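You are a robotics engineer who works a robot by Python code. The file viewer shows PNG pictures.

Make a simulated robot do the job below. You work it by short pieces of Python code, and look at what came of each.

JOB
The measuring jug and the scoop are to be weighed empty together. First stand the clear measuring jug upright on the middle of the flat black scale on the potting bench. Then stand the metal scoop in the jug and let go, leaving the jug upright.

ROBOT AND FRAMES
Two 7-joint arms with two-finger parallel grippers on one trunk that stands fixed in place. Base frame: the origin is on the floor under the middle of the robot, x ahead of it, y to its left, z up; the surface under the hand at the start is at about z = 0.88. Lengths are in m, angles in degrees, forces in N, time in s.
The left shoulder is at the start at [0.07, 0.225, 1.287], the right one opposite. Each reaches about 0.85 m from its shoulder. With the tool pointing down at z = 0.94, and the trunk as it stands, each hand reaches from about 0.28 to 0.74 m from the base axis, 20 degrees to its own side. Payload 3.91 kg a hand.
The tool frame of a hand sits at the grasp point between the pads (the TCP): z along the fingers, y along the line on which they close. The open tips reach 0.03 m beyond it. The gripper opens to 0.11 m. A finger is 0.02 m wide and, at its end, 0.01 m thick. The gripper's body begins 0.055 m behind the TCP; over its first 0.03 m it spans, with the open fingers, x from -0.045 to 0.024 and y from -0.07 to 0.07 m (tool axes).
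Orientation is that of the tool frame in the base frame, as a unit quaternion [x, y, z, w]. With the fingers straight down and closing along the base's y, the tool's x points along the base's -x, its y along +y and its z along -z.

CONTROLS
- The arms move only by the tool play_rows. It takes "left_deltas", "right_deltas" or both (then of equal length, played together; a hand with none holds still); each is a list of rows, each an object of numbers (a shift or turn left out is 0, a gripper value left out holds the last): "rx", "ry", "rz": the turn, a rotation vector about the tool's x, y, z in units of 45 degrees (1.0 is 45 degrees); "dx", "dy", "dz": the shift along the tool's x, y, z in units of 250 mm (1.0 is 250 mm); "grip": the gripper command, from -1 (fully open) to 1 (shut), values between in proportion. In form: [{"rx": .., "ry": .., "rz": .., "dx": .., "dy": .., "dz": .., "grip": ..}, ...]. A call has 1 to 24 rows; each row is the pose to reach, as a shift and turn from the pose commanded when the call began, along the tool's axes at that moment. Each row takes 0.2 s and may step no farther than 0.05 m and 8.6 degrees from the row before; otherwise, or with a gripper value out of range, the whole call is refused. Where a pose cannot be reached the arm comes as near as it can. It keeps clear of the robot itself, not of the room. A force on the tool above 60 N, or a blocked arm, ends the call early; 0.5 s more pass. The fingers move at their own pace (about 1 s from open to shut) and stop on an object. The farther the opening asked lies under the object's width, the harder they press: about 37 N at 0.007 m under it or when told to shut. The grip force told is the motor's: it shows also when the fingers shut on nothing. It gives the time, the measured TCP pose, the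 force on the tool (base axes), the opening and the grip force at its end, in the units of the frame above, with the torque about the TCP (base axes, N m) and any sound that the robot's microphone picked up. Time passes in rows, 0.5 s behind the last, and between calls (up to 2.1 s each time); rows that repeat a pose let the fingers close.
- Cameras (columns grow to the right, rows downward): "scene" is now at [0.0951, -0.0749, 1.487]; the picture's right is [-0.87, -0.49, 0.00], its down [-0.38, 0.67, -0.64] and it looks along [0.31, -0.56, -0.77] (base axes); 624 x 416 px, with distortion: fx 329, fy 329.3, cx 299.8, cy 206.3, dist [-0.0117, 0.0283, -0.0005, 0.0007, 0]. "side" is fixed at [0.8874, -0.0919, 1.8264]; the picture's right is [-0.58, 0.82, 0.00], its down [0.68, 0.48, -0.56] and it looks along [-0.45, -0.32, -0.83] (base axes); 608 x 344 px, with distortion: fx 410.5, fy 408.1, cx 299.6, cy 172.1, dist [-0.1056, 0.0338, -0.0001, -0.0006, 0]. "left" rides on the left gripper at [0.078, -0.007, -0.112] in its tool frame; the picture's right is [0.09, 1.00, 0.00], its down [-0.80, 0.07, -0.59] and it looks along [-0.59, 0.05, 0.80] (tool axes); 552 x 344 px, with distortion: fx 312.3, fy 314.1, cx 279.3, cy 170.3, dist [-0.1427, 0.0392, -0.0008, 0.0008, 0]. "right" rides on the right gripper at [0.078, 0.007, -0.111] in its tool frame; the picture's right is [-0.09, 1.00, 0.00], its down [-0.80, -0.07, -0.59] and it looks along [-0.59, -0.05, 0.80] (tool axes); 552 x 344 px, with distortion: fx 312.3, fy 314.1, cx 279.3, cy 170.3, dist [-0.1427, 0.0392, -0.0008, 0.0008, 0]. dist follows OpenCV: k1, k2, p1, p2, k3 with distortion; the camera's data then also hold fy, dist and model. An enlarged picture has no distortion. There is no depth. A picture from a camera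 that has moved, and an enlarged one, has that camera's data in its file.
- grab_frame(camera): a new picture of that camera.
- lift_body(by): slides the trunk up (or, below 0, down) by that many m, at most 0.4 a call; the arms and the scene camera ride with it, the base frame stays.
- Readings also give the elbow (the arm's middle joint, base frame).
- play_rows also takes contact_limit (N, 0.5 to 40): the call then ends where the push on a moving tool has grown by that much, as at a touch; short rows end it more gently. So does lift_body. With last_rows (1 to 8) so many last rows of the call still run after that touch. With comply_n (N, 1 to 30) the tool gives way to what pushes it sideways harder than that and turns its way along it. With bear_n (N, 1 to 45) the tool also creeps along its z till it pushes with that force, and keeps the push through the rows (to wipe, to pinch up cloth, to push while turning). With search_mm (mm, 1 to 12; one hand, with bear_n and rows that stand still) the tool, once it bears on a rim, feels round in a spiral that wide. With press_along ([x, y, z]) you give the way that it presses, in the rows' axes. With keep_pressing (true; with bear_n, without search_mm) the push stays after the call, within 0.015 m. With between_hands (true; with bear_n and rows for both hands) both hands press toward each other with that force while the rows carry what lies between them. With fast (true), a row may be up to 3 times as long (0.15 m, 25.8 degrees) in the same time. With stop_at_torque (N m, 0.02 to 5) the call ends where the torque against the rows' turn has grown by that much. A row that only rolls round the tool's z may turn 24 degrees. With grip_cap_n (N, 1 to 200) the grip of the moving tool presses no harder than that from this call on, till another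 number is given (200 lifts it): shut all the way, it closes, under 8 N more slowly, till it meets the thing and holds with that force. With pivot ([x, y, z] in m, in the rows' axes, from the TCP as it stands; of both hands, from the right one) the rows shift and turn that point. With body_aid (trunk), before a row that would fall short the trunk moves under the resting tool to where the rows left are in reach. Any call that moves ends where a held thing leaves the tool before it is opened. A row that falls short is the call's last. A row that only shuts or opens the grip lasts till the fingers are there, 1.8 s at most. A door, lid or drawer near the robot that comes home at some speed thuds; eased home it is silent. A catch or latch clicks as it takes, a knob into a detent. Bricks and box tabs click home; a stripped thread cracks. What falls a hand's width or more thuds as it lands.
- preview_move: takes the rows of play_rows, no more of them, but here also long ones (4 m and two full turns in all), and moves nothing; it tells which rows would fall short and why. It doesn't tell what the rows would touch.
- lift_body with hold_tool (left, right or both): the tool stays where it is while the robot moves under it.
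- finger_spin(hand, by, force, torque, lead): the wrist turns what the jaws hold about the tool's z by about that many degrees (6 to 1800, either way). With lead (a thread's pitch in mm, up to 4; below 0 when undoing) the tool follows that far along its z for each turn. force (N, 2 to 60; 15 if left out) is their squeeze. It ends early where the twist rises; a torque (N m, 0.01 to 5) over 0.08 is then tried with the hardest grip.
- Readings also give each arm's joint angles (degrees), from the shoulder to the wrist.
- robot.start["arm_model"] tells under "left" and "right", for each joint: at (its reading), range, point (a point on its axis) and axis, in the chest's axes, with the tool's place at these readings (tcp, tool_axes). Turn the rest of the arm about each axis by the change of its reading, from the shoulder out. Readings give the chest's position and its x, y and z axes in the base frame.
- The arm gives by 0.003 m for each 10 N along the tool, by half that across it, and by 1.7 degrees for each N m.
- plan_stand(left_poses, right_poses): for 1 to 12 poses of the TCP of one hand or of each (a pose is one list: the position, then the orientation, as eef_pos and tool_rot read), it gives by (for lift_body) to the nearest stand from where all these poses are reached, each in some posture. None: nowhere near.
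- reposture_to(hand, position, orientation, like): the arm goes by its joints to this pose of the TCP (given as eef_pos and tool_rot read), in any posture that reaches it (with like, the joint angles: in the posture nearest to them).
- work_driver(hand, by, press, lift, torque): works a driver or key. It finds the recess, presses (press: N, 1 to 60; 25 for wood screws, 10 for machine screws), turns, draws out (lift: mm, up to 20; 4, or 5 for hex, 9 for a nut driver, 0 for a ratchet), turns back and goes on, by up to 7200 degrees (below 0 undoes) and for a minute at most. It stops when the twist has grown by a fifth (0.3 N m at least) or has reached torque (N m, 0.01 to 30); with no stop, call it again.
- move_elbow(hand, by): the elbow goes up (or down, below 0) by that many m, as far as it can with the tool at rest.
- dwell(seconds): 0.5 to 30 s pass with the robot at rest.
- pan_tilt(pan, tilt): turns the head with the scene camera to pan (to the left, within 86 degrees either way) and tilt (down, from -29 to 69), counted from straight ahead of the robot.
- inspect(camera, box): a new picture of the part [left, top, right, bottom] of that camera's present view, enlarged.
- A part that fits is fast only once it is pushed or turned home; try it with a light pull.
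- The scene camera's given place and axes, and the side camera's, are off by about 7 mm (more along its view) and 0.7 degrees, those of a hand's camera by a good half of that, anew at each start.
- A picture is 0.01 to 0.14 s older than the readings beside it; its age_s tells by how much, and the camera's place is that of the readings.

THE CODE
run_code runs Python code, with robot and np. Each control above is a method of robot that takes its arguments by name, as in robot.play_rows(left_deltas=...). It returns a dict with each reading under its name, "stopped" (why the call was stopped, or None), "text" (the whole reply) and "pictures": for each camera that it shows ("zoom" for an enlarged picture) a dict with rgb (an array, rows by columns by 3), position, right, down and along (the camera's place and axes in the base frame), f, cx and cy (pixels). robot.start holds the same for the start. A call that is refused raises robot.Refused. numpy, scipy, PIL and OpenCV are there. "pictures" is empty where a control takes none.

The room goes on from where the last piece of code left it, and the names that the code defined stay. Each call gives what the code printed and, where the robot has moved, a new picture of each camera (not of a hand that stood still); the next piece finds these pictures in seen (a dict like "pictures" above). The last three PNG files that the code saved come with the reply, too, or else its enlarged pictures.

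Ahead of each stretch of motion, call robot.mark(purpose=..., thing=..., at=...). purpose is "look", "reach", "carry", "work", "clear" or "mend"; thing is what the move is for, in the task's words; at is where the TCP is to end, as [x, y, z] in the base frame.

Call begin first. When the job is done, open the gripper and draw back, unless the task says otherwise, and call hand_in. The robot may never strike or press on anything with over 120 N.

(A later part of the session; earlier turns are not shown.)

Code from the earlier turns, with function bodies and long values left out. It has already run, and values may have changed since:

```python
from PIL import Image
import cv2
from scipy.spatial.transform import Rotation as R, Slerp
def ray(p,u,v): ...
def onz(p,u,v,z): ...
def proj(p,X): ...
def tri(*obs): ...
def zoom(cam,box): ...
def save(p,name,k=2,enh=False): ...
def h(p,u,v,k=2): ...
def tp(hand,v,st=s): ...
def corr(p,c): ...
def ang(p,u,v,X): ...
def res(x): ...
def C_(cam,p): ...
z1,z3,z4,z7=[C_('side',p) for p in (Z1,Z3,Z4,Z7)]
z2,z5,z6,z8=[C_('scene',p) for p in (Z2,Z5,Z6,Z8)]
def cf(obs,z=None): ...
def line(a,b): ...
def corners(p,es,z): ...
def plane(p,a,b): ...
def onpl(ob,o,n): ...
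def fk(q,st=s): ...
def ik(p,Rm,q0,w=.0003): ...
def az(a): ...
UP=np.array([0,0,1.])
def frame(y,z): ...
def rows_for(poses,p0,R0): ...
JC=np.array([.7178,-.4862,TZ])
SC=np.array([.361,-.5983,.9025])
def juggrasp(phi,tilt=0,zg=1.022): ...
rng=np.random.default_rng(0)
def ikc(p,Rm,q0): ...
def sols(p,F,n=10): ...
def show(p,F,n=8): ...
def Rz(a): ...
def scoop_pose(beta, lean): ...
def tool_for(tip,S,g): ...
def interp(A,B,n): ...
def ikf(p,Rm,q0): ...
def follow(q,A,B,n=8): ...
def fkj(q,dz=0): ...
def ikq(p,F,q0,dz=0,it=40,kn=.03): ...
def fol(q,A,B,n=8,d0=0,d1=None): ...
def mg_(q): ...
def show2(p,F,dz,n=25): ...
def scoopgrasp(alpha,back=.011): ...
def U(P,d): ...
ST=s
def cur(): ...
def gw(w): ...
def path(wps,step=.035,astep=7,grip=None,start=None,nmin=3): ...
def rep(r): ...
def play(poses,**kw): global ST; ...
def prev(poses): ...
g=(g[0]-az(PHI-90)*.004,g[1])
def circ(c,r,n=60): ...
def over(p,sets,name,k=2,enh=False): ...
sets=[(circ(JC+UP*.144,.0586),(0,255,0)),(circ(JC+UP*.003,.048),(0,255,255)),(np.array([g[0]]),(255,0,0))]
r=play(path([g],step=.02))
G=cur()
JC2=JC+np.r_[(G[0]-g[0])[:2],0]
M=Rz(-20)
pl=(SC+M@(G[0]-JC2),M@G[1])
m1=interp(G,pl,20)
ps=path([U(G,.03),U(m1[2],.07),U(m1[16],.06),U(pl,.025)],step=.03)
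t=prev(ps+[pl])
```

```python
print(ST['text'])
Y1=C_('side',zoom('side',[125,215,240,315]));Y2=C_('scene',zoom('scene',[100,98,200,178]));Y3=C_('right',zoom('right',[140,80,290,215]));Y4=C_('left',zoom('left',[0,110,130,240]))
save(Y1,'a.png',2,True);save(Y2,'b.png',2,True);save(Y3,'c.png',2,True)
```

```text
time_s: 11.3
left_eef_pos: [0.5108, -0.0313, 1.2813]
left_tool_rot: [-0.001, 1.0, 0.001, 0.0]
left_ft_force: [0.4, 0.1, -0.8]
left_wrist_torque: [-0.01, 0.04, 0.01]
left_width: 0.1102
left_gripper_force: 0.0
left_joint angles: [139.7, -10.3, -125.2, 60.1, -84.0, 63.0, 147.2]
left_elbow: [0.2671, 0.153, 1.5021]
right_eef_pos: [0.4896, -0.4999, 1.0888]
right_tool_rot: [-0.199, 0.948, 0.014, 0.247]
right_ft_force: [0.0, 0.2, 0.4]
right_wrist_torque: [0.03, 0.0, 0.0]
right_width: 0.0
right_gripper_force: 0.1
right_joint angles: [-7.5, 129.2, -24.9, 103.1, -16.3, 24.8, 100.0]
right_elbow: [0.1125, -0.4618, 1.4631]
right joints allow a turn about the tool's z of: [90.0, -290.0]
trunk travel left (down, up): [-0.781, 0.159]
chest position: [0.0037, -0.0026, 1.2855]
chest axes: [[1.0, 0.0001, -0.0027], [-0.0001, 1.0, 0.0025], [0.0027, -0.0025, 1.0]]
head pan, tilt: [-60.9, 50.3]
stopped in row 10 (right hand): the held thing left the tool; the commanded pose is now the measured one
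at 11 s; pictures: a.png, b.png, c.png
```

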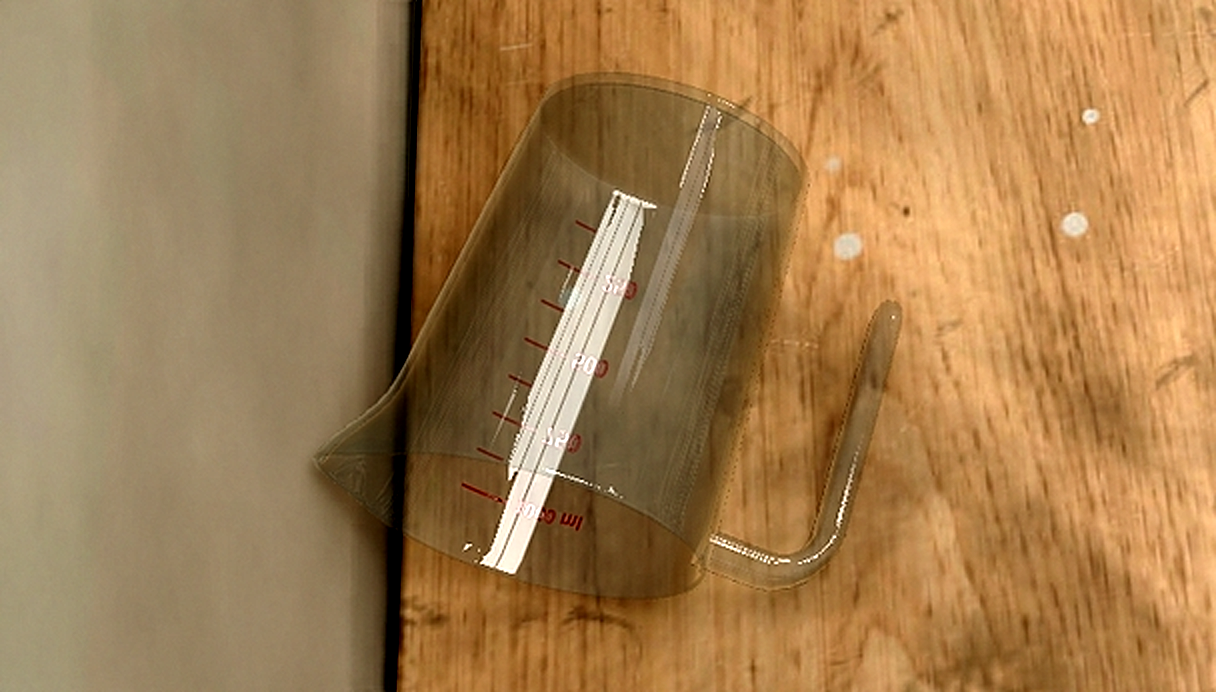

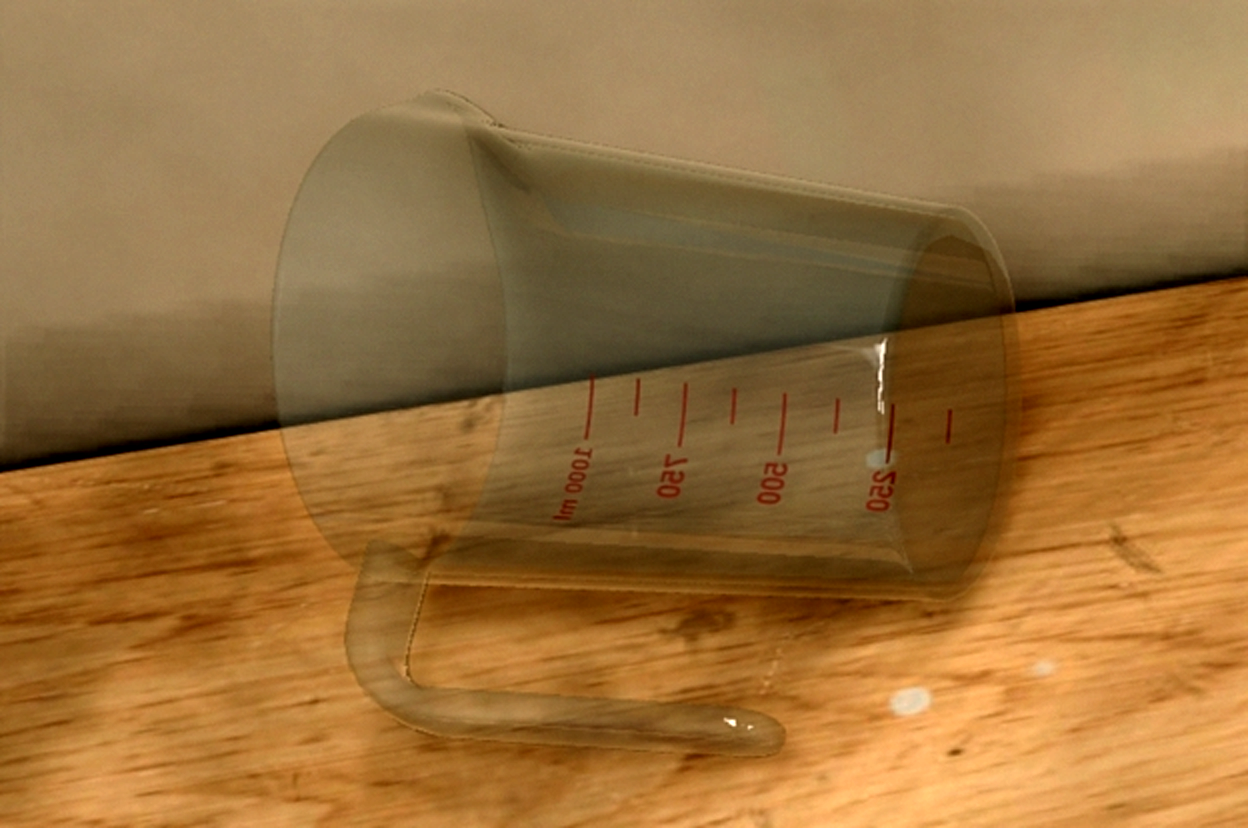

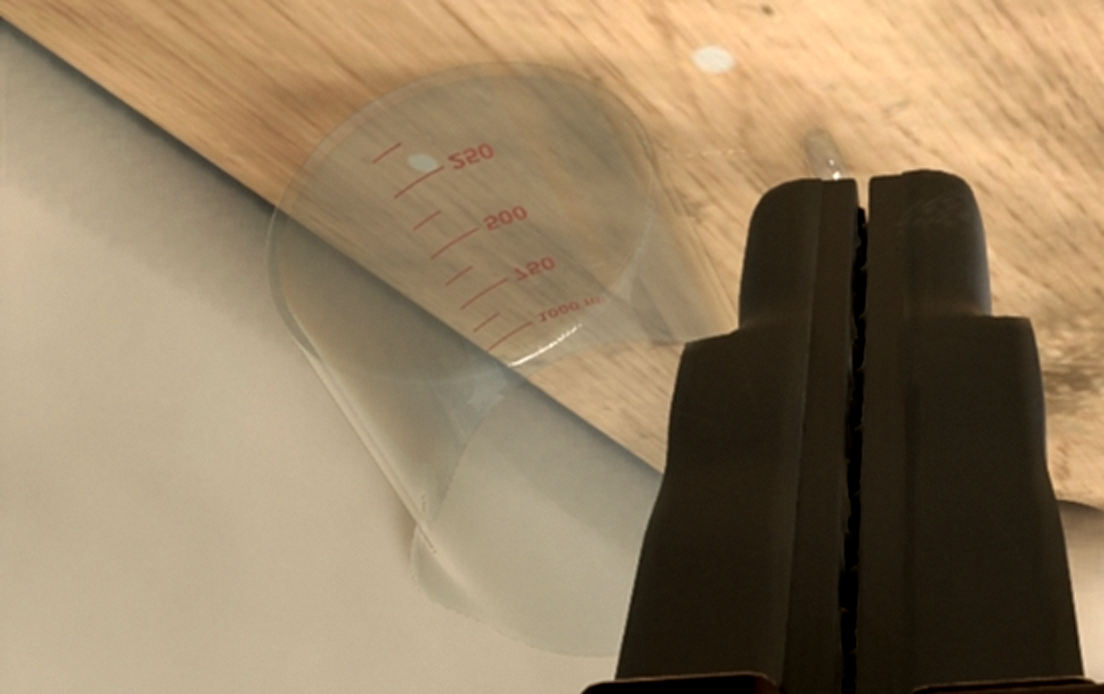

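```python
# jug frame: x to the handle, z up, origin in the middle of the bottom
J0=Rz(37.5)
old={'1000a':(h(z7,423,243),h(z8,762,139)),'1000b':(h(z7,406,296),h(z8,692,136)),'750a':(h(z7,450,281),h(z8,790,231)),'500a':(h(z7,477,319),h(z8,817,325)),'250a':(h(z7,505,358),h(z8,846,420)),'250b':(h(z7,490,403),h(z8,786,418)),'125a':(h(z7,518,377),h(z8,860,469)),'spout':(h(z7,603,63),h(z8,927,172)),'hend':((z1,305,333),h(z8,385,610))}
new={'1000a':(h(Y1,462,485),h(Y2,593,377),h(Y3,487,350)),'750a':(h(Y1,493,412),h(Y2,686,383),h(Y3,461,308)),'500a':(h(Y1,525,338),h(Y2,786,393),h(Y3,431,258)),'250a':(h(Y1,559,261),h(Y2,893,404),h(Y3,395,198)),'125a':(h(Y1,576,222),h(Y2,950,409),h(Y3,373,162)),'spout':(h(Y1,314,460),h(Y2,435,91)),'hend':(h(Y1,892,301),h(Y2,785,735))}
A_=[];B_=[]
for k in new:
    a,ea=tri(*old[k]);b,eb=tri(*new[k]);A_.append(J0.T@(a-JC));B_.append(b);print(k,A_[-1],ea,b,eb)
A_=np.array(A_);B_=np.array(B_)
Rj,rs=R.align_vectors(B_-B_.mean(0),A_-A_.mean(0));JR=Rj.as_matrix();JP=B_.mean(0)-JR@A_.mean(0)
print(rs,JR,JP)
for n_,a,b in [('hend',(890,312),(770,733)),('knee',(822,550),(400,703)),('root',(710,555),(395,570))]:
    X,e=tri(h(Y1,*a),h(Y2,*b));print(n_,X,e,JR.T@(X-JP))
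def jugpts():
    return [circ(UP*.144,.0586,40),circ(UP*0,.05,40)]
def jsets(P,Rm): return [(X@Rm.T+P,c) for X,c in zip(jugpts(),[(0,255,0),(0,255,255),(255,0,255)])]
over(Y1,jsets(JP,JR),'a.png',2,True);over(Y2,jsets(JP,JR),'b.png',2,True);over(Y4,jsets(JP,JR),'c.png',2,True)
```

```text
1000a [-0.0214 -0.055   0.1214] [0.0001, 0.0001] [ 0.8437 -0.5256  0.9002] [0.0004, 0.0009, 0.0011]
750a [-0.0209 -0.0532  0.095 ] [0.0001, 0.0001] [ 0.8192 -0.5359  0.9005] [0.0003, 0.0011, 0.0012]
500a [-0.0201 -0.0512  0.0672] [0.0001, 0.0001] [ 0.7933 -0.5467  0.9   ] [0.0002, 0.0009, 0.001]
250a [-0.0195 -0.049   0.0373] [0.0004, 0.0004] [ 0.7654 -0.5581  0.8996] [0.0001, 0.0008, 0.0008]
125a [-0.0192 -0.0481  0.0216] [0.0001, 0.0001] [ 0.7508 -0.5644  0.8991] [0.0002, 0.0009, 0.0008]
spout [-0.0713  0.0003  0.1445] [0.0006, 0.0006] [ 0.8698 -0.5326  0.9791] [0.0006, 0.0006]
hend [0.0948 0.0003 0.0273] [0.0002, 0.0002] [ 0.7054 -0.4515  0.8935] [0.0001, 0.0001]
0.006181422071214087 [[-0.3614 -0.256   0.8966]
 [ 0.8159  0.3787  0.437 ]
 [-0.4514  0.8894  0.072 ]] [ 0.7133 -0.5399  0.9325]
hend [ 0.709  -0.4497  0.8937] [0.0003, 0.0003] [0.0927 0.0008 0.0328]
knee [ 0.7884 -0.4079  0.902 ] [0.0007, 0.0007] [0.0944 0.0036 0.1228]
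root [ 0.8127 -0.434   0.9144] [0.0001, 0.0001] [ 0.0586 -0.0015  0.1341]
at 11 s; pictures: a.png, b.png, c.png
```

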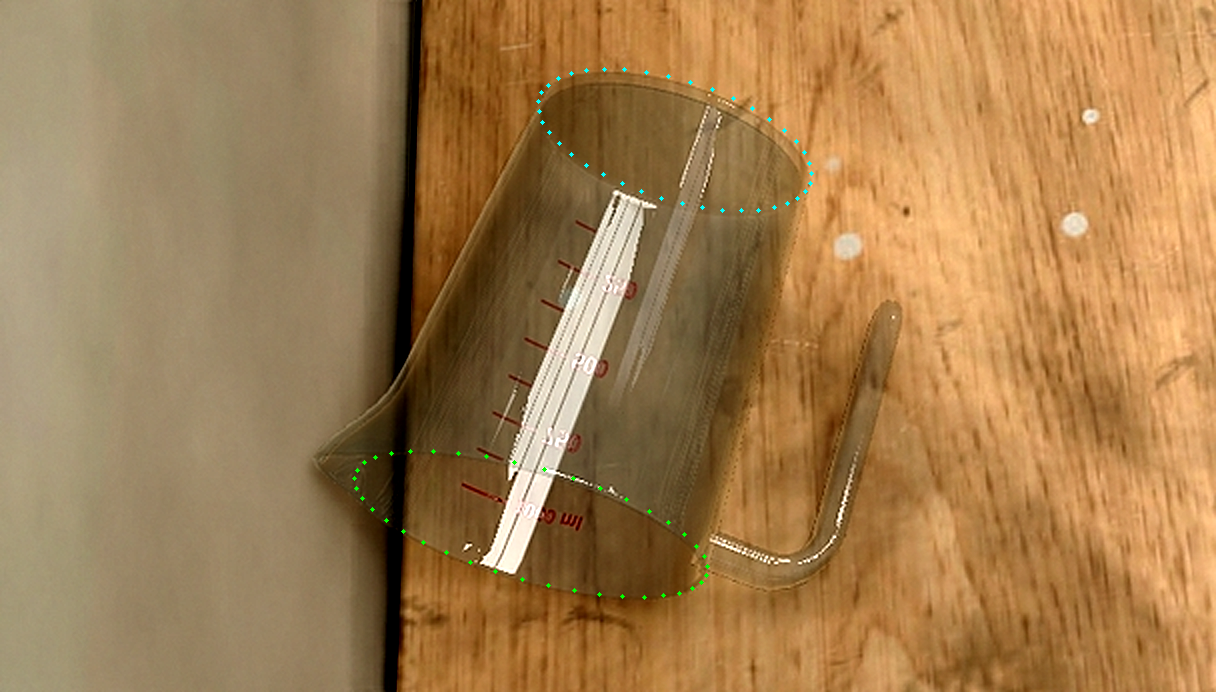

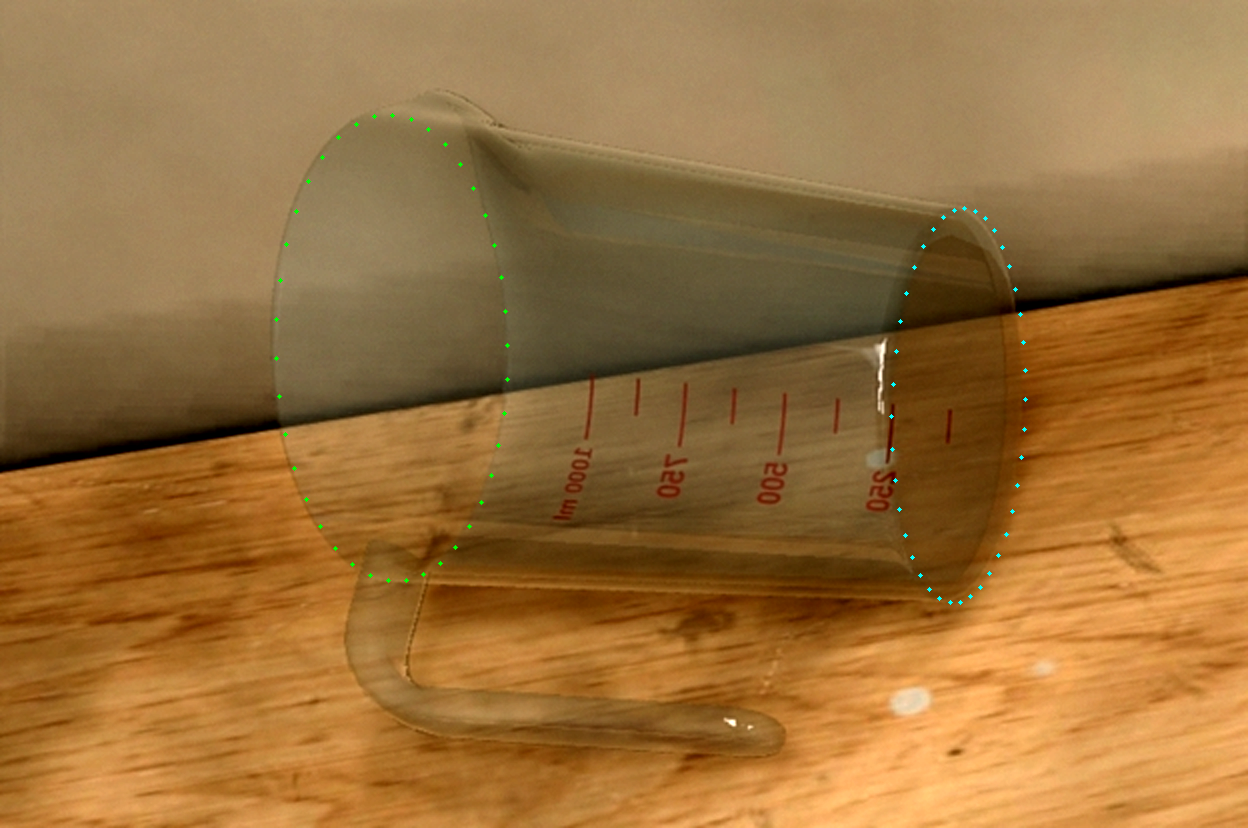

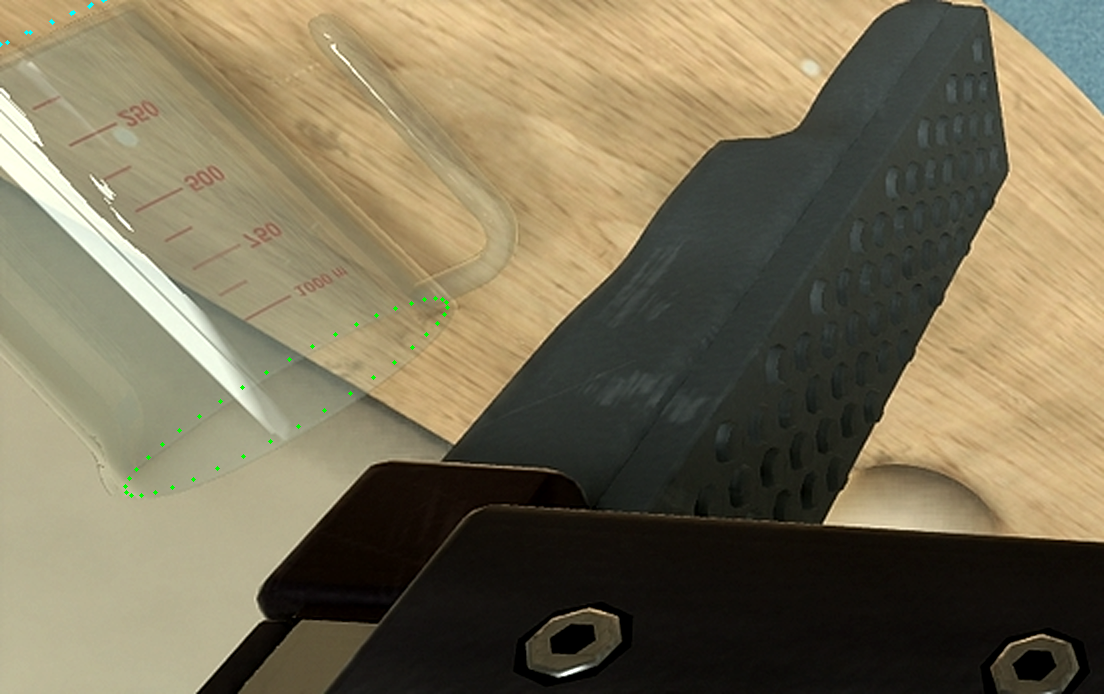

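```python
Y5=C_('side',zoom('side',[190,255,235,308]));Y6=C_('scene',zoom('scene',[115,143,172,178]));Y7=C_('left',zoom('left',[15,110,75,180]))
save(Y5,'a.png',2,True);save(Y6,'b.png',2,True);save(Y7,'c.png',2,True)
def hgrasp(zb,gam,d=.007,flip=True):
    # in the jug's frame
    z=np.array([0,-np.cos(np.radians(gam)),np.sin(np.radians(gam))]);F=frame(np.array([-1. if flip else 1.,0,0]),z)
    return np.array([.0942,0,zb])-z*(.03-d),F
def W(gj,P,Rm): return P+Rm@gj[0],Rm@gj[1]
print(hgrasp(.1,0)[1])
for zb,gam in [(.1,0),(.08,0),(.1,8),(.06,-8)]:
    gw_=W(hgrasp(zb,gam),JP,JR);print('zb',zb,gam,gw_[0],'wrist',gw_[0]-.19*gw_[1][:,2])
    print(robot.plan_stand(right_poses=[list(gw_[0])+list(R.from_matrix(gw_[1]).as_quat())])['text'])
    for D in (-.1,-.2):
        print('  D',D);show2(*gw_,D,20)
```

```text
[[ 0. -1.  0.]
 [ 0.  0. -1.]
 [ 1.  0.  0.]]
zb 0.1 0 [ 0.763  -0.4106  0.9177] wrist [ 0.7144 -0.3387  1.0867]
by: None
  D -0.1
  D -0.2
    [ 79.  11. -16.  19.  17. -80. 132.] m 17 elbow [ 0.36 -0.28  1.05]
zb 0.08 0 [ 0.7451 -0.4194  0.9162] wrist [ 0.6964 -0.3474  1.0852]
by: None
  D -0.1
    [ 68.  10.  -9.  24.  28. -72. 123.] m 22 elbow [ 0.35 -0.27  1.09]
    [ 91.   7. 135.  18.  35.  48.   6.] m 12 elbow [ 0.37 -0.27  1.18]
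  D -0.2
    [ 75.  11. -14.  27.  36. -82. 114.] m 25 elbow [ 0.36 -0.28  1.03]
    [101.   6. 134.  21.  43.  53.   8.] m 13 elbow [ 0.36 -0.27  1.13]
    [  85.   19.  -30.   15.  -48.  -73. -167.] m 5 elbow [ 0.36 -0.32  1.08]
zb 0.1 8 [ 0.7602 -0.4121  0.9172] wrist [ 0.6883 -0.3524  1.0827]
by: None
  D -0.1
    [ 64.   9.  -1.  30.  29. -66. 117.] m 28 elbow [ 0.34 -0.27  1.07]
    [ 90.   6. 124.  19.  43.  33.  16.] m 17 elbow [ 0.37 -0.27  1.18]
    [  78.   21.  -43.   15.  -46.  -51. -160.] m 12 elbow [ 0.35 -0.32  1.14]
  D -0.2
    [ 71.  10.  -6.  33.  36. -77. 111.] m 31 elbow [ 0.36 -0.27  1.01]
    [100.   5. 123.  22.  51.  37.  16.] m 20 elbow [ 0.36 -0.27  1.13]
    [  86.   21.  -37.   17.  -54.  -61. -159.] m 13 elbow [ 0.35 -0.32  1.08]
zb 0.06 -8 [ 0.7301 -0.4268  0.9148] wrist [ 0.7056 -0.344   1.0841]
by: None
  D -0.1
    [ 70.  12. -19.  19.  18. -78. 136.] m 17 elbow [ 0.35 -0.28  1.11]
  D -0.2
    [ 77.  12. -22.  23.  29. -88. 123.] m 21 elbow [ 0.36 -0.28  1.04]
    [101.   7. 141.  20.  33.  65.  -2.] m 6 elbow [ 0.36 -0.27  1.13]
at 11 s; pictures: scene, side, a.png, b.png, c.png
```

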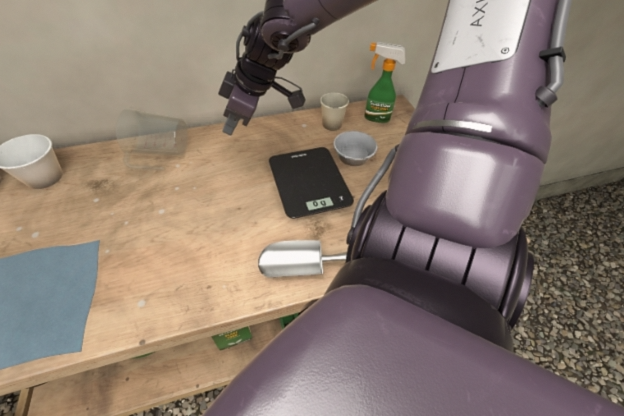

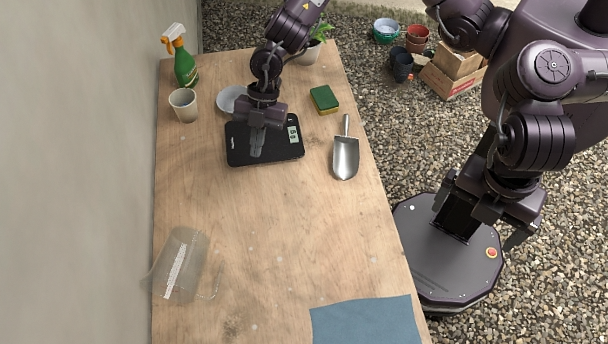

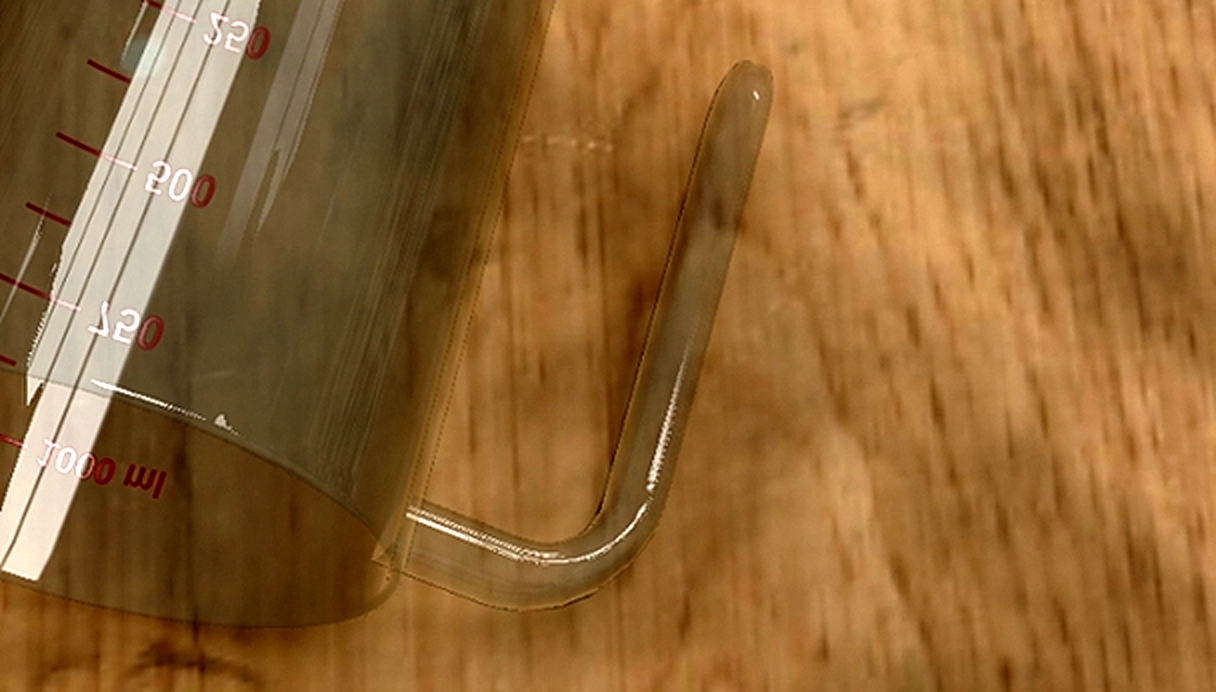

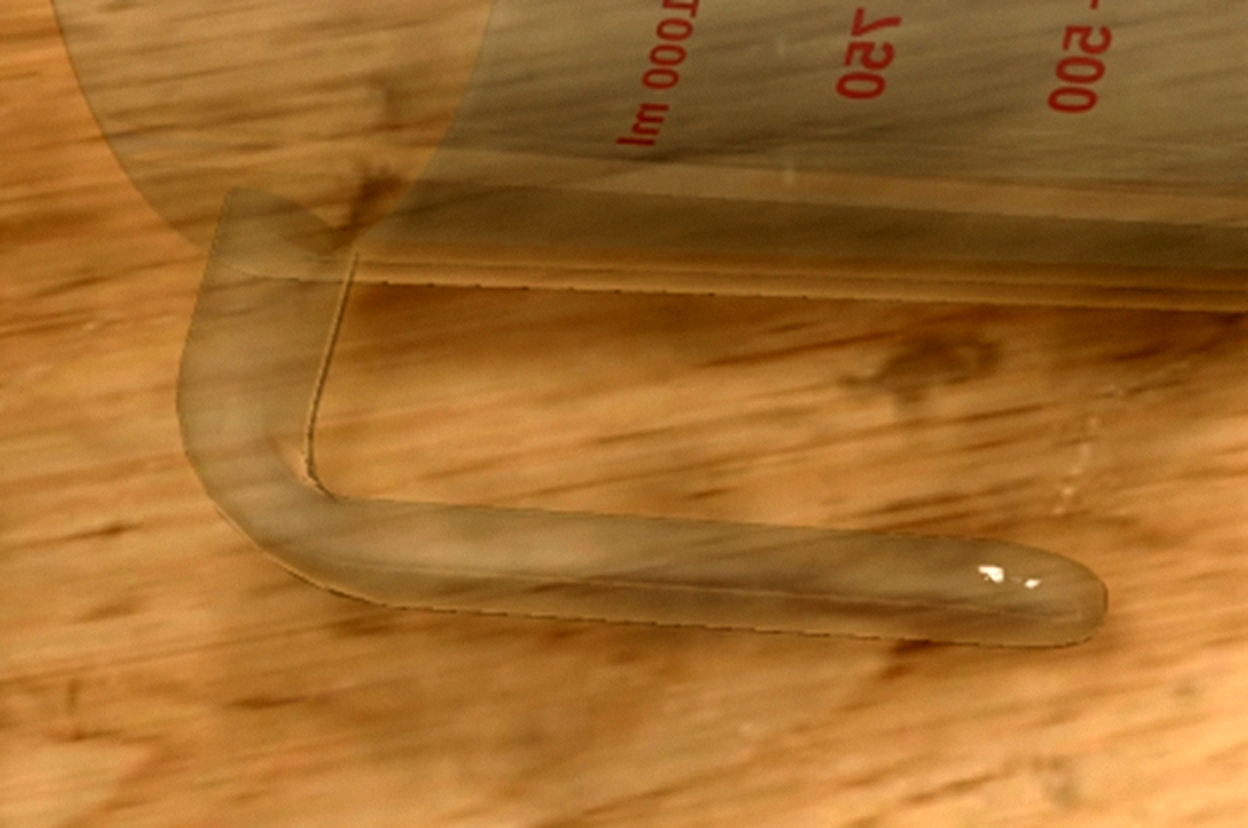

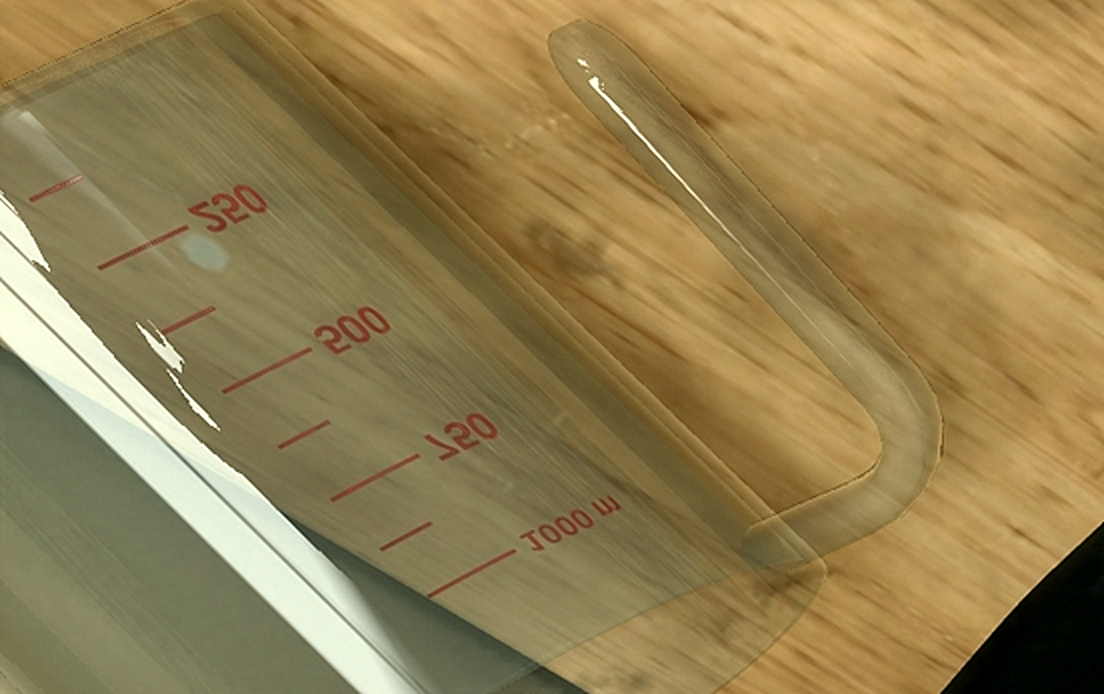

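```python
def pq(P): return [float(v) for v in list(P[0])+list(R.from_matrix(P[1]).as_quat())]
for zb,gam,fl in [(.08,0,1),(.08,0,0),(.06,0,1),(.06,0,0),(.045,0,1),(.1,10,1),(.08,10,1),(.08,20,1),(.08,20,0),(.08,30,1),(.08,30,0),(.06,30,0),(.06,40,0)]:
    gw_=W(hgrasp(zb,gam,flip=fl),JP,JR)
    print(zb,gam,fl,robot.plan_stand(right_poses=[pq(gw_)])['text'],'|',prev([gw_])[29:])
```

```text
0.08 0 1 by: None | row 1 (row 1: the arm is stretched; short by 0.006 m and 2.0 degrees; the last pose is in reach with the trunk moved by -0.05 m; with body_aid the robot looks for a place from which the rows are in reach)
0.08 0 0 by: None | row 1 (row 1: the arm is stretched; short by 0.009 m and 1.0 degrees; the last pose is in reach with the trunk moved by -0.05 m; with body_aid the robot looks for a place from which the rows are in reach)
0.06 0 1 by: -0.2 | 
0.06 0 0 by: -0.2 | 
0.045 0 1 by: -0.2 | 
0.1 10 1 by: -0.2 | 
0.08 10 1 by: -0.2 | 
0.08 20 1 by: -0.2 | 
0.08 20 0 by: -0.2 | 
0.08 30 1 by: -0.2 | 
0.08 30 0 by: -0.2 | 
0.06 30 0 by: -0.2 | 
0.06 40 0 by: -0.2 |
at 11 s; pictures: scene, side
```

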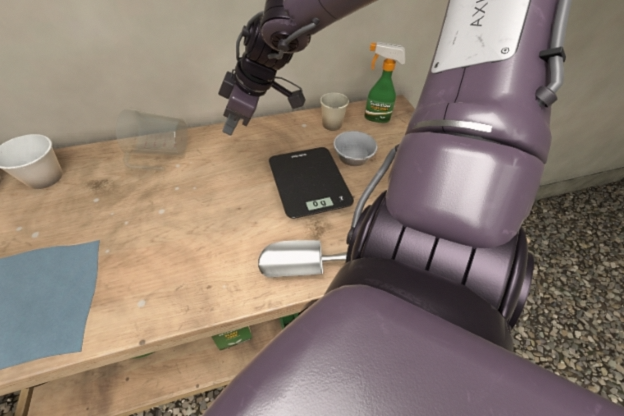

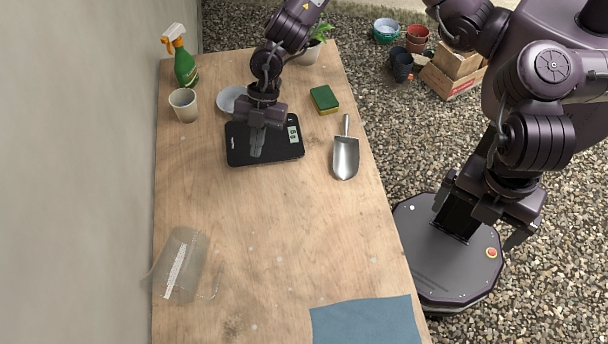

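```python
def upright(t): return Rz(t+90)   # tool points along azimuth t; handle at t+90
for zb,gam in [(.085,0),(.075,-4)]:
  gj=hgrasp(zb,gam);gw_=W(gj,JP,JR)
  for q0 in ([72,10,-12,27,32,-77,118],[96,6,134,20,40,50,7]):
    q0,e=ikq(*gw_,q0,-.17);print('zb',zb,gam,np.round(q0),round(e,4))
    for D in (0,.12):
        lf=U(gw_,D+.17)
        for t in (-80,-60,-40,-20):
            pl=W(gj,SC,upright(t))
            q,i=fol(q0,lf,U(pl,.05),16,D);q,j=fol(q,U(pl,.05),pl,2,D);P=fkj(q,D)[2]
            print('   D',D,'t',t,np.round(q),i,j,'elbow',np.round(P[3],2),'w5',np.round(P[4],2),'w6',np.round(P[5],2))
print(prev([W(hgrasp(.06,0),JP,JR)]))
```

```text
zb 0.085 0 [ 73.  10. -13.  25.  32. -79. 119.] 0.0
   D 0 t -80 [  9.  -7.  23.  88.  58.   7. 171.] (0.0, 1, 17) (0.0, 1, 8) elbow [ 0.14 -0.19  1.  ] w5 [ 0.4 -0.3  1. ] w6 [ 0.42 -0.37  0.99]
   D 0 t -60 [ -8. -14.  27. 106.  30.   2. 171.] (0.0, 1, 18) (0.0, 1, 5) elbow [ 0.05 -0.16  0.99] w5 [ 0.3  -0.3   0.99] w6 [ 0.34 -0.37  0.99]
   D 0 t -40 [-12. -22.  45. 114.  -8.  -0. 171.] (0.044, 1, 20) (0.041, 1, 4) elbow [ 0.02 -0.13  1.01] w5 [ 0.21 -0.34  0.99] w6 [ 0.27 -0.39  0.99]
   D 0 t -20 [ 24. -21. 105. 109. -82. -17. 170.] (0.021, 1, 27) (0.008, 1, 4) elbow [ 0.18 -0.13  1.02] w5 [ 0.13 -0.41  0.97] w6 [ 0.19 -0.44  0.99]
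   D 0.12 t -80 [ 20. -16.  50.  67.  36.  32. 171.] (0.0, 1, 17) (0.0, 1, 6) elbow [ 0.18 -0.16  1.14] w5 [ 0.4  -0.31  1.03] w6 [ 0.42 -0.37  0.99]
   D 0.12 t -60 [  1. -19.  43.  84.  16.  21. 171.] (0.0, 1, 18) (0.0, 1, 5) elbow [ 0.09 -0.14  1.12] w5 [ 0.3  -0.31  1.01] w6 [ 0.34 -0.37  0.99]
   D 0.12 t -40 [ -9. -20.  51.  92. -14.  17. 171.] (0.004, 1, 20) (0.0, 1, 5) elbow [ 0.04 -0.14  1.12] w5 [ 0.2  -0.35  1.01] w6 [ 0.26 -0.39  0.99]
   D 0.12 t -20 [  0. -17.  81.  86. -62.   7. 161.] (0.0, 1, 21) (0.0, 4, 6) elbow [ 0.07 -0.16  1.11] w5 [ 0.12 -0.41  1.  ] w6 [ 0.19 -0.44  0.99]
zb 0.085 0 [ 97.   7. 136.  18.  39.  54.   6.] 0.0001
   D 0 t -80 [ 82. -16. 145.  88. -57.   7.  96.] (0.0, 1, 26) (0.0, 1, 5) elbow [ 0.36 -0.15  1.23] w5 [ 0.39 -0.3   0.99] w6 [ 0.42 -0.37  0.99]
   D 0 t -60 [ 78. -20. 146. 102. -64. -15. 112.] (0.007, 1, 27) (0.0, 1, 4) elbow [ 0.35 -0.13  1.21] w5 [ 0.32 -0.29  0.98] w6 [ 0.34 -0.37  0.99]
   D 0 t -40 [ 64. -20. 139. 108. -80. -30. 137.] (0.0, 1, 28) (0.0, 2, 5) elbow [ 0.32 -0.13  1.15] w5 [ 0.22 -0.33  0.96] w6 [ 0.26 -0.39  0.99]
   D 0 t -20 [  83.    6.  137.  114.   39. -114.    8.] (0.0, 1, 28) (0.0, 1, 5) elbow [ 0.36 -0.27  1.24] w5 [ 0.22 -0.44  1.06] w6 [ 0.19 -0.44  0.99]
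   D 0.12 t -80 [ 59. -10. 140.  60. -59.  18.  95.] (0.0, 1, 26) (0.0, 5, 7) elbow [ 0.32 -0.18  1.24] w5 [ 0.38 -0.31  0.99] w6 [ 0.42 -0.37  0.99]
   D 0.12 t -60 [ 58. -15. 142.  75. -66.  -5. 108.] (0.0, 1, 27) (0.0, 3, 6) elbow [ 0.31 -0.16  1.24] w5 [ 0.3  -0.3   0.99] w6 [ 0.34 -0.37  0.99]
   D 0.12 t -40 [ 48. -15. 137.  81. -78. -21. 125.] (0.0, 1, 28) (0.0, 4, 6) elbow [ 0.28 -0.16  1.2 ] w5 [ 0.22 -0.33  0.97] w6 [ 0.26 -0.39  0.99]
   D 0.12 t -20 [  64.   13.  146.   87.   58. -114.  -17.] (0.0, 1, 28) (0.002, 1, 9) elbow [ 0.32 -0.3   1.26] w5 [ 0.22 -0.47  1.05] w6 [ 0.19 -0.44  0.99]
zb 0.075 -4 [ 76.  10. -16.  20.  31. -80. 121.] 0.0
   D 0 t -80 [  9.  -6.  21.  89.  59.   1. 171.] (0.0, 1, 18) (0.0, 1, 8) elbow [ 0.14 -0.2   0.99] w5 [ 0.4 -0.3  1. ] w6 [ 0.42 -0.37  0.99]
   D 0 t -60 [ -8. -13.  26. 107.  32.  -3. 171.] (0.0, 1, 20) (0.0, 1, 5) elbow [ 0.05 -0.17  0.99] w5 [ 0.3  -0.3   0.99] w6 [ 0.34 -0.37  0.99]
   D 0 t -40 [-12. -22.  45. 115.  -7.  -5. 171.] (0.043, 1, 22) (0.041, 1, 4) elbow [ 0.02 -0.13  1.01] w5 [ 0.21 -0.34  0.99] w6 [ 0.27 -0.39  0.99]
   D 0 t -20 [ 25. -21. 106. 110. -82. -22. 170.] (0.022, 1, 34) (0.008, 1, 4) elbow [ 0.19 -0.13  1.02] w5 [ 0.13 -0.41  0.97] w6 [ 0.19 -0.44  0.99]
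   D 0.12 t -80 [ 20. -16.  49.  68.  37.  27. 171.] (0.0, 1, 18) (0.0, 1, 6) elbow [ 0.18 -0.16  1.14] w5 [ 0.4  -0.31  1.03] w6 [ 0.42 -0.37  0.99]
   D 0.12 t -60 [  1. -19.  43.  85.  17.  17. 171.] (0.0, 1, 20) (0.0, 1, 5) elbow [ 0.09 -0.14  1.12] w5 [ 0.3  -0.31  1.02] w6 [ 0.34 -0.37  0.99]
   D 0.12 t -40 [ -9. -20.  51.  93. -14.  12. 171.] (0.005, 1, 21) (0.0, 1, 5) elbow [ 0.04 -0.14  1.12] w5 [ 0.2  -0.35  1.01] w6 [ 0.26 -0.39  0.99]
   D 0.12 t -20 [  0. -17.  80.  88. -60.   3. 162.] (0.0, 1, 23) (0.0, 4, 6) elbow [ 0.07 -0.16  1.11] w5 [ 0.12 -0.41  1.  ] w6 [ 0.19 -0.44  0.99]
zb 0.075 -4 [ 97.   8. 140.  17.  34.  60.   2.] 0.0001
   D 0 t -80 [ 84. -16. 145.  90. -52.   6.  96.] (0.0, 1, 26) (0.0, 1, 4) elbow [ 0.36 -0.15  1.24] w5 [ 0.4 -0.3  1. ] w6 [ 0.42 -0.37  0.99]
   D 0 t -60 [ 80. -21. 146. 104. -60. -17. 111.] (0.007, 1, 27) (0.0, 1, 4) elbow [ 0.35 -0.13  1.22] w5 [ 0.32 -0.29  0.99] w6 [ 0.34 -0.37  0.99]
   D 0 t -40 [ 67. -19. 142. 109. -79. -35. 134.] (0.0, 1, 28) (0.0, 4, 5) elbow [ 0.33 -0.14  1.16] w5 [ 0.23 -0.33  0.97] w6 [ 0.26 -0.39  0.99]
   D 0 t -20 [  79.    2.  132.  114.   51. -112.    3.] (0.0, 3, 29) (0.0, 3, 4) elbow [ 0.36 -0.25  1.22] w5 [ 0.23 -0.44  1.06] w6 [ 0.19 -0.44  0.99]
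   D 0.12 t -80 [ 61. -11. 140.  63. -55.  17.  96.] (0.0, 1, 26) (0.0, 4, 7) elbow [ 0.32 -0.18  1.25] w5 [ 0.38 -0.31  1.  ] w6 [ 0.42 -0.37  0.99]
   D 0.12 t -60 [ 60. -15. 143.  78. -62.  -8. 108.] (0.0, 1, 27) (0.0, 2, 6) elbow [ 0.31 -0.16  1.24] w5 [ 0.31 -0.3   0.99] w6 [ 0.34 -0.37  0.99]
   D 0.12 t -40 [ 50. -14. 140.  83. -76. -25. 124.] (0.0, 1, 28) (0.0, 5, 6) elbow [ 0.29 -0.16  1.21] w5 [ 0.22 -0.32  0.98] w6 [ 0.26 -0.39  0.99]
   D 0.12 t -20 [  64.   14.  146.   88.   59. -110.  -18.] (0.0, 1, 29) (0.0, 1, 11) elbow [ 0.32 -0.31  1.27] w5 [ 0.21 -0.47  1.06] w6 [ 0.19 -0.44  0.99]
every row is in reach
at 11 s; pictures: scene, side
```

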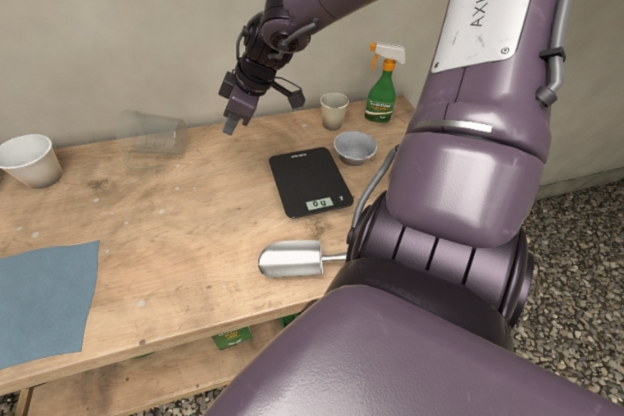

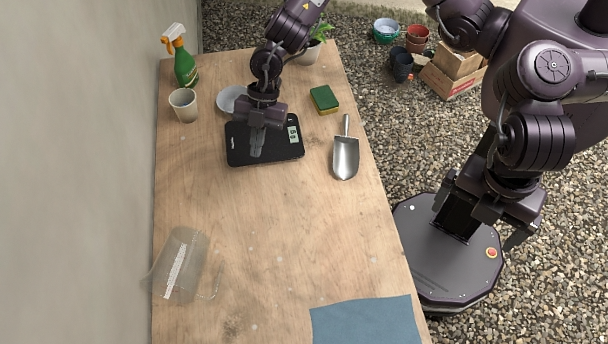

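```python
gj=hgrasp(.08,0);gw_=W(gj,JP,JR)
for t in (-90,-70,-50,-30):
    pl=W(gj,SC,upright(t))
    for D in (0,.14):
        print('t',t,'D',D);show2(*pl,D,30)
print('grasp manifold')
out=[]
for i in range(80):
    q=np.array([85,15,rng.uniform(-146,146),25,rng.uniform(-80,80),rng.uniform(-90,90),rng.uniform(-170,170)])
    q,e=ikq(*gw_,q,-.15,kn=.005);q,e=ikq(*gw_,q,-.15,kn=.005)
    if e<.0005 and all(np.abs(q-o).max()>20 for o in out): out.append(q)
for q in sorted(out,key=lambda q:q[2]): print(np.round(q),round(mg_(q)))
```

```text
t -90 D 0
    [ 26. -15.  42.  79.  51.  22. 163.] m 8 elbow [ 0.21 -0.16  1.03]
    [ 76. -17. 135.  80. -48.  24.  96.] m 6 elbow [ 0.35 -0.15  1.2 ]
    [  53.   65.  -91.   85.    2. -110.  -53.] m 5 elbow [ 0.18 -0.49  1.2 ]
t -90 D 0.14
    [ 47.  33. -88.  34. -61. -92.  13.] m 23 elbow [ 0.26 -0.37  1.25]
    [ 35.  34. -93.  35.  60. -92. -94.] m 23 elbow [ 0.22 -0.37  1.21]
    [ 41.  44. -92.  52.  10. -99. -49.] m 16 elbow [ 0.22 -0.42  1.25]
    [  36.    3.   37.   23.   71.   32. -155.] m 13 elbow [ 0.26 -0.25  1.19]
    [ 47. -10. 113.  48. -34.  48. 110.] m 13 elbow [ 0.28 -0.19  1.22]
t -70 D 0
    [  63.   71. -104.   99.  -36. -105.  -15.] m 10 elbow [ 0.17 -0.5   1.23]
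    [  2. -13.  27.  98.  42.   6. 168.] m 4 elbow [ 0.1  -0.17  0.99]
    [ 79. -20. 144.  95. -58.  -3. 105.] m 3 elbow [ 0.35 -0.13  1.22]
    [  -5.   19.   -5.   92.   75.  -17. -171.] m 1 elbow [ 0.07 -0.32  1.  ]
t -70 D 0.14
    [  52.   51. -115.   72.  -15.  -97.  -17.] m 18 elbow [ 0.22 -0.45  1.3 ]
    [  50.   48. -106.   66.  -47.  -97.   10.] m 18 elbow [ 0.23 -0.43  1.28]
    [   4.    9.   -1.   58.   69.    1. -151.] m 15 elbow [ 0.11 -0.27  1.13]
    [ 50. -16. 127.  64. -53.  17. 108.] m 7 elbow [ 0.28 -0.16  1.23]
    [ 18. -21.  62.  72.   9.  32. 159.] m 2 elbow [ 0.17 -0.13  1.16]
t -50 D 0
    [ -25.   35.   -8.  106.   66.  -19. -154.] m 18 elbow [-0.02 -0.39  1.05]
    [  83.   68. -133.  105.  -71. -106.   28.] m 9 elbow [ 0.19 -0.5   1.26]
    [ 71. -21. 143. 105. -70. -23. 123.] m 2 elbow [ 0.33 -0.13  1.18]
    [-11. -20.  37. 111.   9.   1. 171.] m 1 elbow [ 0.03 -0.13  1.  ]
t -50 D 0.14
    [ -15.   22.  -12.   75.   62.   -1. -142.] m 22 elbow [ 0.02 -0.33  1.15]
    [  59.   45. -132.   75.  -63.  -99.   39.] m 15 elbow [ 0.25 -0.43  1.3 ]
    [ 44. -18. 129.  74. -65.  -4. 119.] m 5 elbow [ 0.26 -0.15  1.21]
    [ -1. -20.  53.  83.  -5.  23. 167.] m 3 elbow [ 0.08 -0.14  1.14]
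t -30 D 0
    [ -49.   50.   -2.  112.   59.  -10. -134.] m 17 elbow [-0.06 -0.46  1.14]
    [  88.   10.  142.  112.   57. -110.  -15.] m 5 elbow [ 0.36 -0.29  1.26]
    [ 151.  104.  140.  108.   83.  -26. -123.] m 1 elbow [ 0.04 -0.51  1.2 ]
t -30 D 0.14
    [ -30.   29.   -7.   83.   49.   12. -135.] m 35 elbow [-0.04 -0.37  1.19]
    [ 11. -20.  89.  81. -58.   6. 149.] m 3 elbow [ 0.12 -0.14  1.14]
    [  58.   42. -146.   75.  -77. -112.   65.] m 1 elbow [ 0.25 -0.42  1.29]
grasp manifold
[  87.   16.  -40.    3.  -45.  -61. -166.] 1
[ 70.  19. -18.  32. -24. -81. 171.] 1
[ 66.  16. -15.  35.   8. -83. 142.] 30
[ 75.   8.  -7.  19.  42. -72. 108.] 17
[ 92.  11. 133.   8.  46.  53.  14.] 6
[100.   3. 141.  30.  27.  49.  -6.] 6
at 11 s; pictures: none, as the robot has not moved
```

```python
qg,e=ikq(*gw_,[70,10,-12,27,32,-77,118],-.15);print(np.round(qg),e)
for D in (-.05,0,.1):
    lf=U(gw_,D+.15)
    for t in (-90,-100,-110,-120):
        pl=W(gj,SC,upright(t))
        q,i=fol(qg,lf,U(pl,.04),24,D);q,j=fol(q,U(pl,.04),pl,2,D);P=fkj(q,D)[2]
        q2,k=fol(q,pl,(pl[0]-pl[1][:,2]*.05,pl[1]),2,D)
        print('D',D,'t',t,np.round(q),i,j,k,'elbow',np.round(P[3],2),'w5',np.round(P[4],2))
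qc=np.array(ST['right_joint angles'])
pre=(gw_[0]-gw_[1][:,2]*.05,gw_[1])
for tg in [U(pre,.15),(np.array([.64,-.40,1.10]),gw_[1])]:
    qt,e=ikq(*tg,qg,0);print('target',tg[0],np.round(qt),e)
    for u in np.linspace(0,1,11):
        p,F,P,_=fkj(qc+(qt-qc)*u);a=cur()[0];d=tg[0]-a;w=np.clip((p-a)@d/(d@d),0,1)
        print('  ',np.round(p,3),'dev',round(np.linalg.norm(p-a-w*d),3),'wall',round((1.404-p[0]+p[1])/1.414,3),np.round(F[:,2],2))
```

```text
[ 70.  11. -12.  27.  33. -78. 118.] 8.142341566318177e-05
D -0.05 t -90 [ 18.  -1.  17.  82.  73.   3. 169.] (0.0, 2, 11) (0.0, 3, 3) (0.0, 5, 4) elbow [ 0.18 -0.23  0.96] w5 [ 0.45 -0.31  0.99]
D -0.05 t -100 [ 31.  -4.  29.  70.  74.  15. 169.] (0.0, 1, 10) (0.0, 3, 3) (0.0, 4, 4) elbow [ 0.24 -0.22  0.99] w5 [ 0.5  -0.33  1.  ]
D -0.05 t -110 [ 46.  -4.  46.  56.  74.  32. 171.] (0.196, 1, 24) (0.008, 1, 132) (0.0, 1, 4) elbow [ 0.3  -0.22  1.04] w5 [ 0.54 -0.37  1.02]
D -0.05 t -120 [ 63.  -1.  77.  47.  59.  61. 163.] (0.139, 1, 199) (0.0, 9, 5) (0.0, 10, 5) elbow [ 0.34 -0.24  1.1 ] w5 [ 0.55 -0.42  1.05]
D 0 t -90 [ 21.  -8.  30.  76.  63.  15. 171.] (0.0, 1, 11) (0.0, 1, 7) (0.0, 2, 3) elbow [ 0.19 -0.19  1.02] w5 [ 0.45 -0.31  1.  ]
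D 0 t -100 [ 35.  -9.  43.  64.  64.  28. 171.] (0.0, 1, 11) (0.0, 1, 7) (0.0, 1, 3) elbow [ 0.25 -0.19  1.05] w5 [ 0.5  -0.34  1.02]
D 0 t -110 [ 50.  -5.  62.  49.  63.  46. 171.] (0.001, 1, 13) (0.0, 1, 7) (0.0, 2, 4) elbow [ 0.31 -0.22  1.1 ] w5 [ 0.53 -0.38  1.04]
D 0 t -120 [ 63.   5.  87.  34.  55.  71. 166.] (0.11, 1, 174) (0.0, 3, 6) (0.0, 7, 4) elbow [ 0.33 -0.27  1.15] w5 [ 0.55 -0.43  1.05]
D 0.1 t -90 [ 31. -13.  56.  58.  44.  38. 171.] (0.0, 1, 11) (0.0, 1, 5) (0.0, 2, 4) elbow [ 0.23 -0.18  1.14] w5 [ 0.45 -0.33  1.03]
D 0.1 t -100 [ 44.  -6.  71.  43.  46.  52. 170.] (0.0, 1, 15) (0.0, 1, 6) (0.0, 3, 4) elbow [ 0.28 -0.21  1.17] w5 [ 0.49 -0.36  1.04]
D 0.1 t -110 [ 53.   6.  92.  23.  38.  73. 162.] (0.0, 1, 18) (0.0, 5, 8) (0.0, 11, 3) elbow [ 0.31 -0.28  1.21] w5 [ 0.51 -0.4   1.05]
D 0.1 t -120 [ 41.   0.  42.  48.  83.  17. 171.] (0.089, 1, 11) (0.111, 1, 2) (0.113, 1, 3) elbow [ 0.28 -0.24  1.17] w5 [ 0.52 -0.37  1.11]
target [ 0.7323 -0.4004  1.1107] [ 68.  12. -18.  38.  39. -88. 114.] 4.995528763787468e-05
   [ 0.486 -0.498  1.092] dev 0.005 wall 0.297 [ 0.47  0.12 -0.88]
   [ 0.555 -0.54   1.146] dev 0.081 wall 0.219 [ 0.77  0.05 -0.64]
   [ 0.598 -0.593  1.203] dev 0.167 wall 0.151 [ 0.93 -0.09 -0.35]
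   [ 0.616 -0.65   1.245] dev 0.24 wall 0.098 [ 0.95 -0.29 -0.1 ]
   [ 0.618 -0.702  1.261] dev 0.289 wall 0.059 [ 0.86 -0.52  0.04]
   [ 0.618 -0.736  1.247] dev 0.309 wall 0.036 [ 0.7  -0.71  0.05]
   [ 0.626 -0.74   1.211] dev 0.298 wall 0.027 [ 0.55 -0.83 -0.08]
   [ 0.647 -0.707  1.165] dev 0.261 wall 0.035 [ 0.43 -0.86 -0.29]
   [ 0.679 -0.636  1.126] dev 0.2 wall 0.063 [ 0.35 -0.77 -0.53]
   [ 0.711 -0.531  1.106] dev 0.113 wall 0.114 [ 0.3  -0.6  -0.74]
   [ 0.732 -0.4    1.111] dev 0.0 wall 0.192 [ 0.26 -0.38 -0.89]
target [ 0.64 -0.4   1.1 ] [  47.   26.  -21.   77.   39. -107.  120.] 9.637155499357213e-05
   [ 0.486 -0.498  1.092] dev 0.005 wall 0.297 [ 0.47  0.12 -0.88]
   [ 0.543 -0.517  1.12 ] dev 0.053 wall 0.243 [ 0.73  0.06 -0.68]
   [ 0.586 -0.543  1.156] dev 0.11 wall 0.194 [ 0.89 -0.05 -0.44]
   [ 0.611 -0.574  1.19 ] dev 0.161 wall 0.155 [ 0.95 -0.22 -0.22]
   [ 0.621 -0.604  1.212] dev 0.199 wall 0.127 [ 0.91 -0.42 -0.07]
   [ 0.621 -0.626  1.215] dev 0.216 wall 0.111 [ 0.79 -0.61 -0.02]
   [ 0.617 -0.633  1.199] dev 0.211 wall 0.109 [ 0.65 -0.76 -0.09]
   [ 0.617 -0.616  1.17 ] dev 0.185 wall 0.121 [ 0.51 -0.82 -0.26]
   [ 0.623 -0.571  1.136] dev 0.14 wall 0.149 [ 0.4  -0.78 -0.49]
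   [ 0.632 -0.498  1.11 ] dev 0.078 wall 0.194 [ 0.32 -0.62 -0.71]
   [ 0.64 -0.4   1.1 ] dev 0.0 wall 0.257 [ 0.26 -0.38 -0.89]
at 11 s; pictures: none, as the robot has not moved
```

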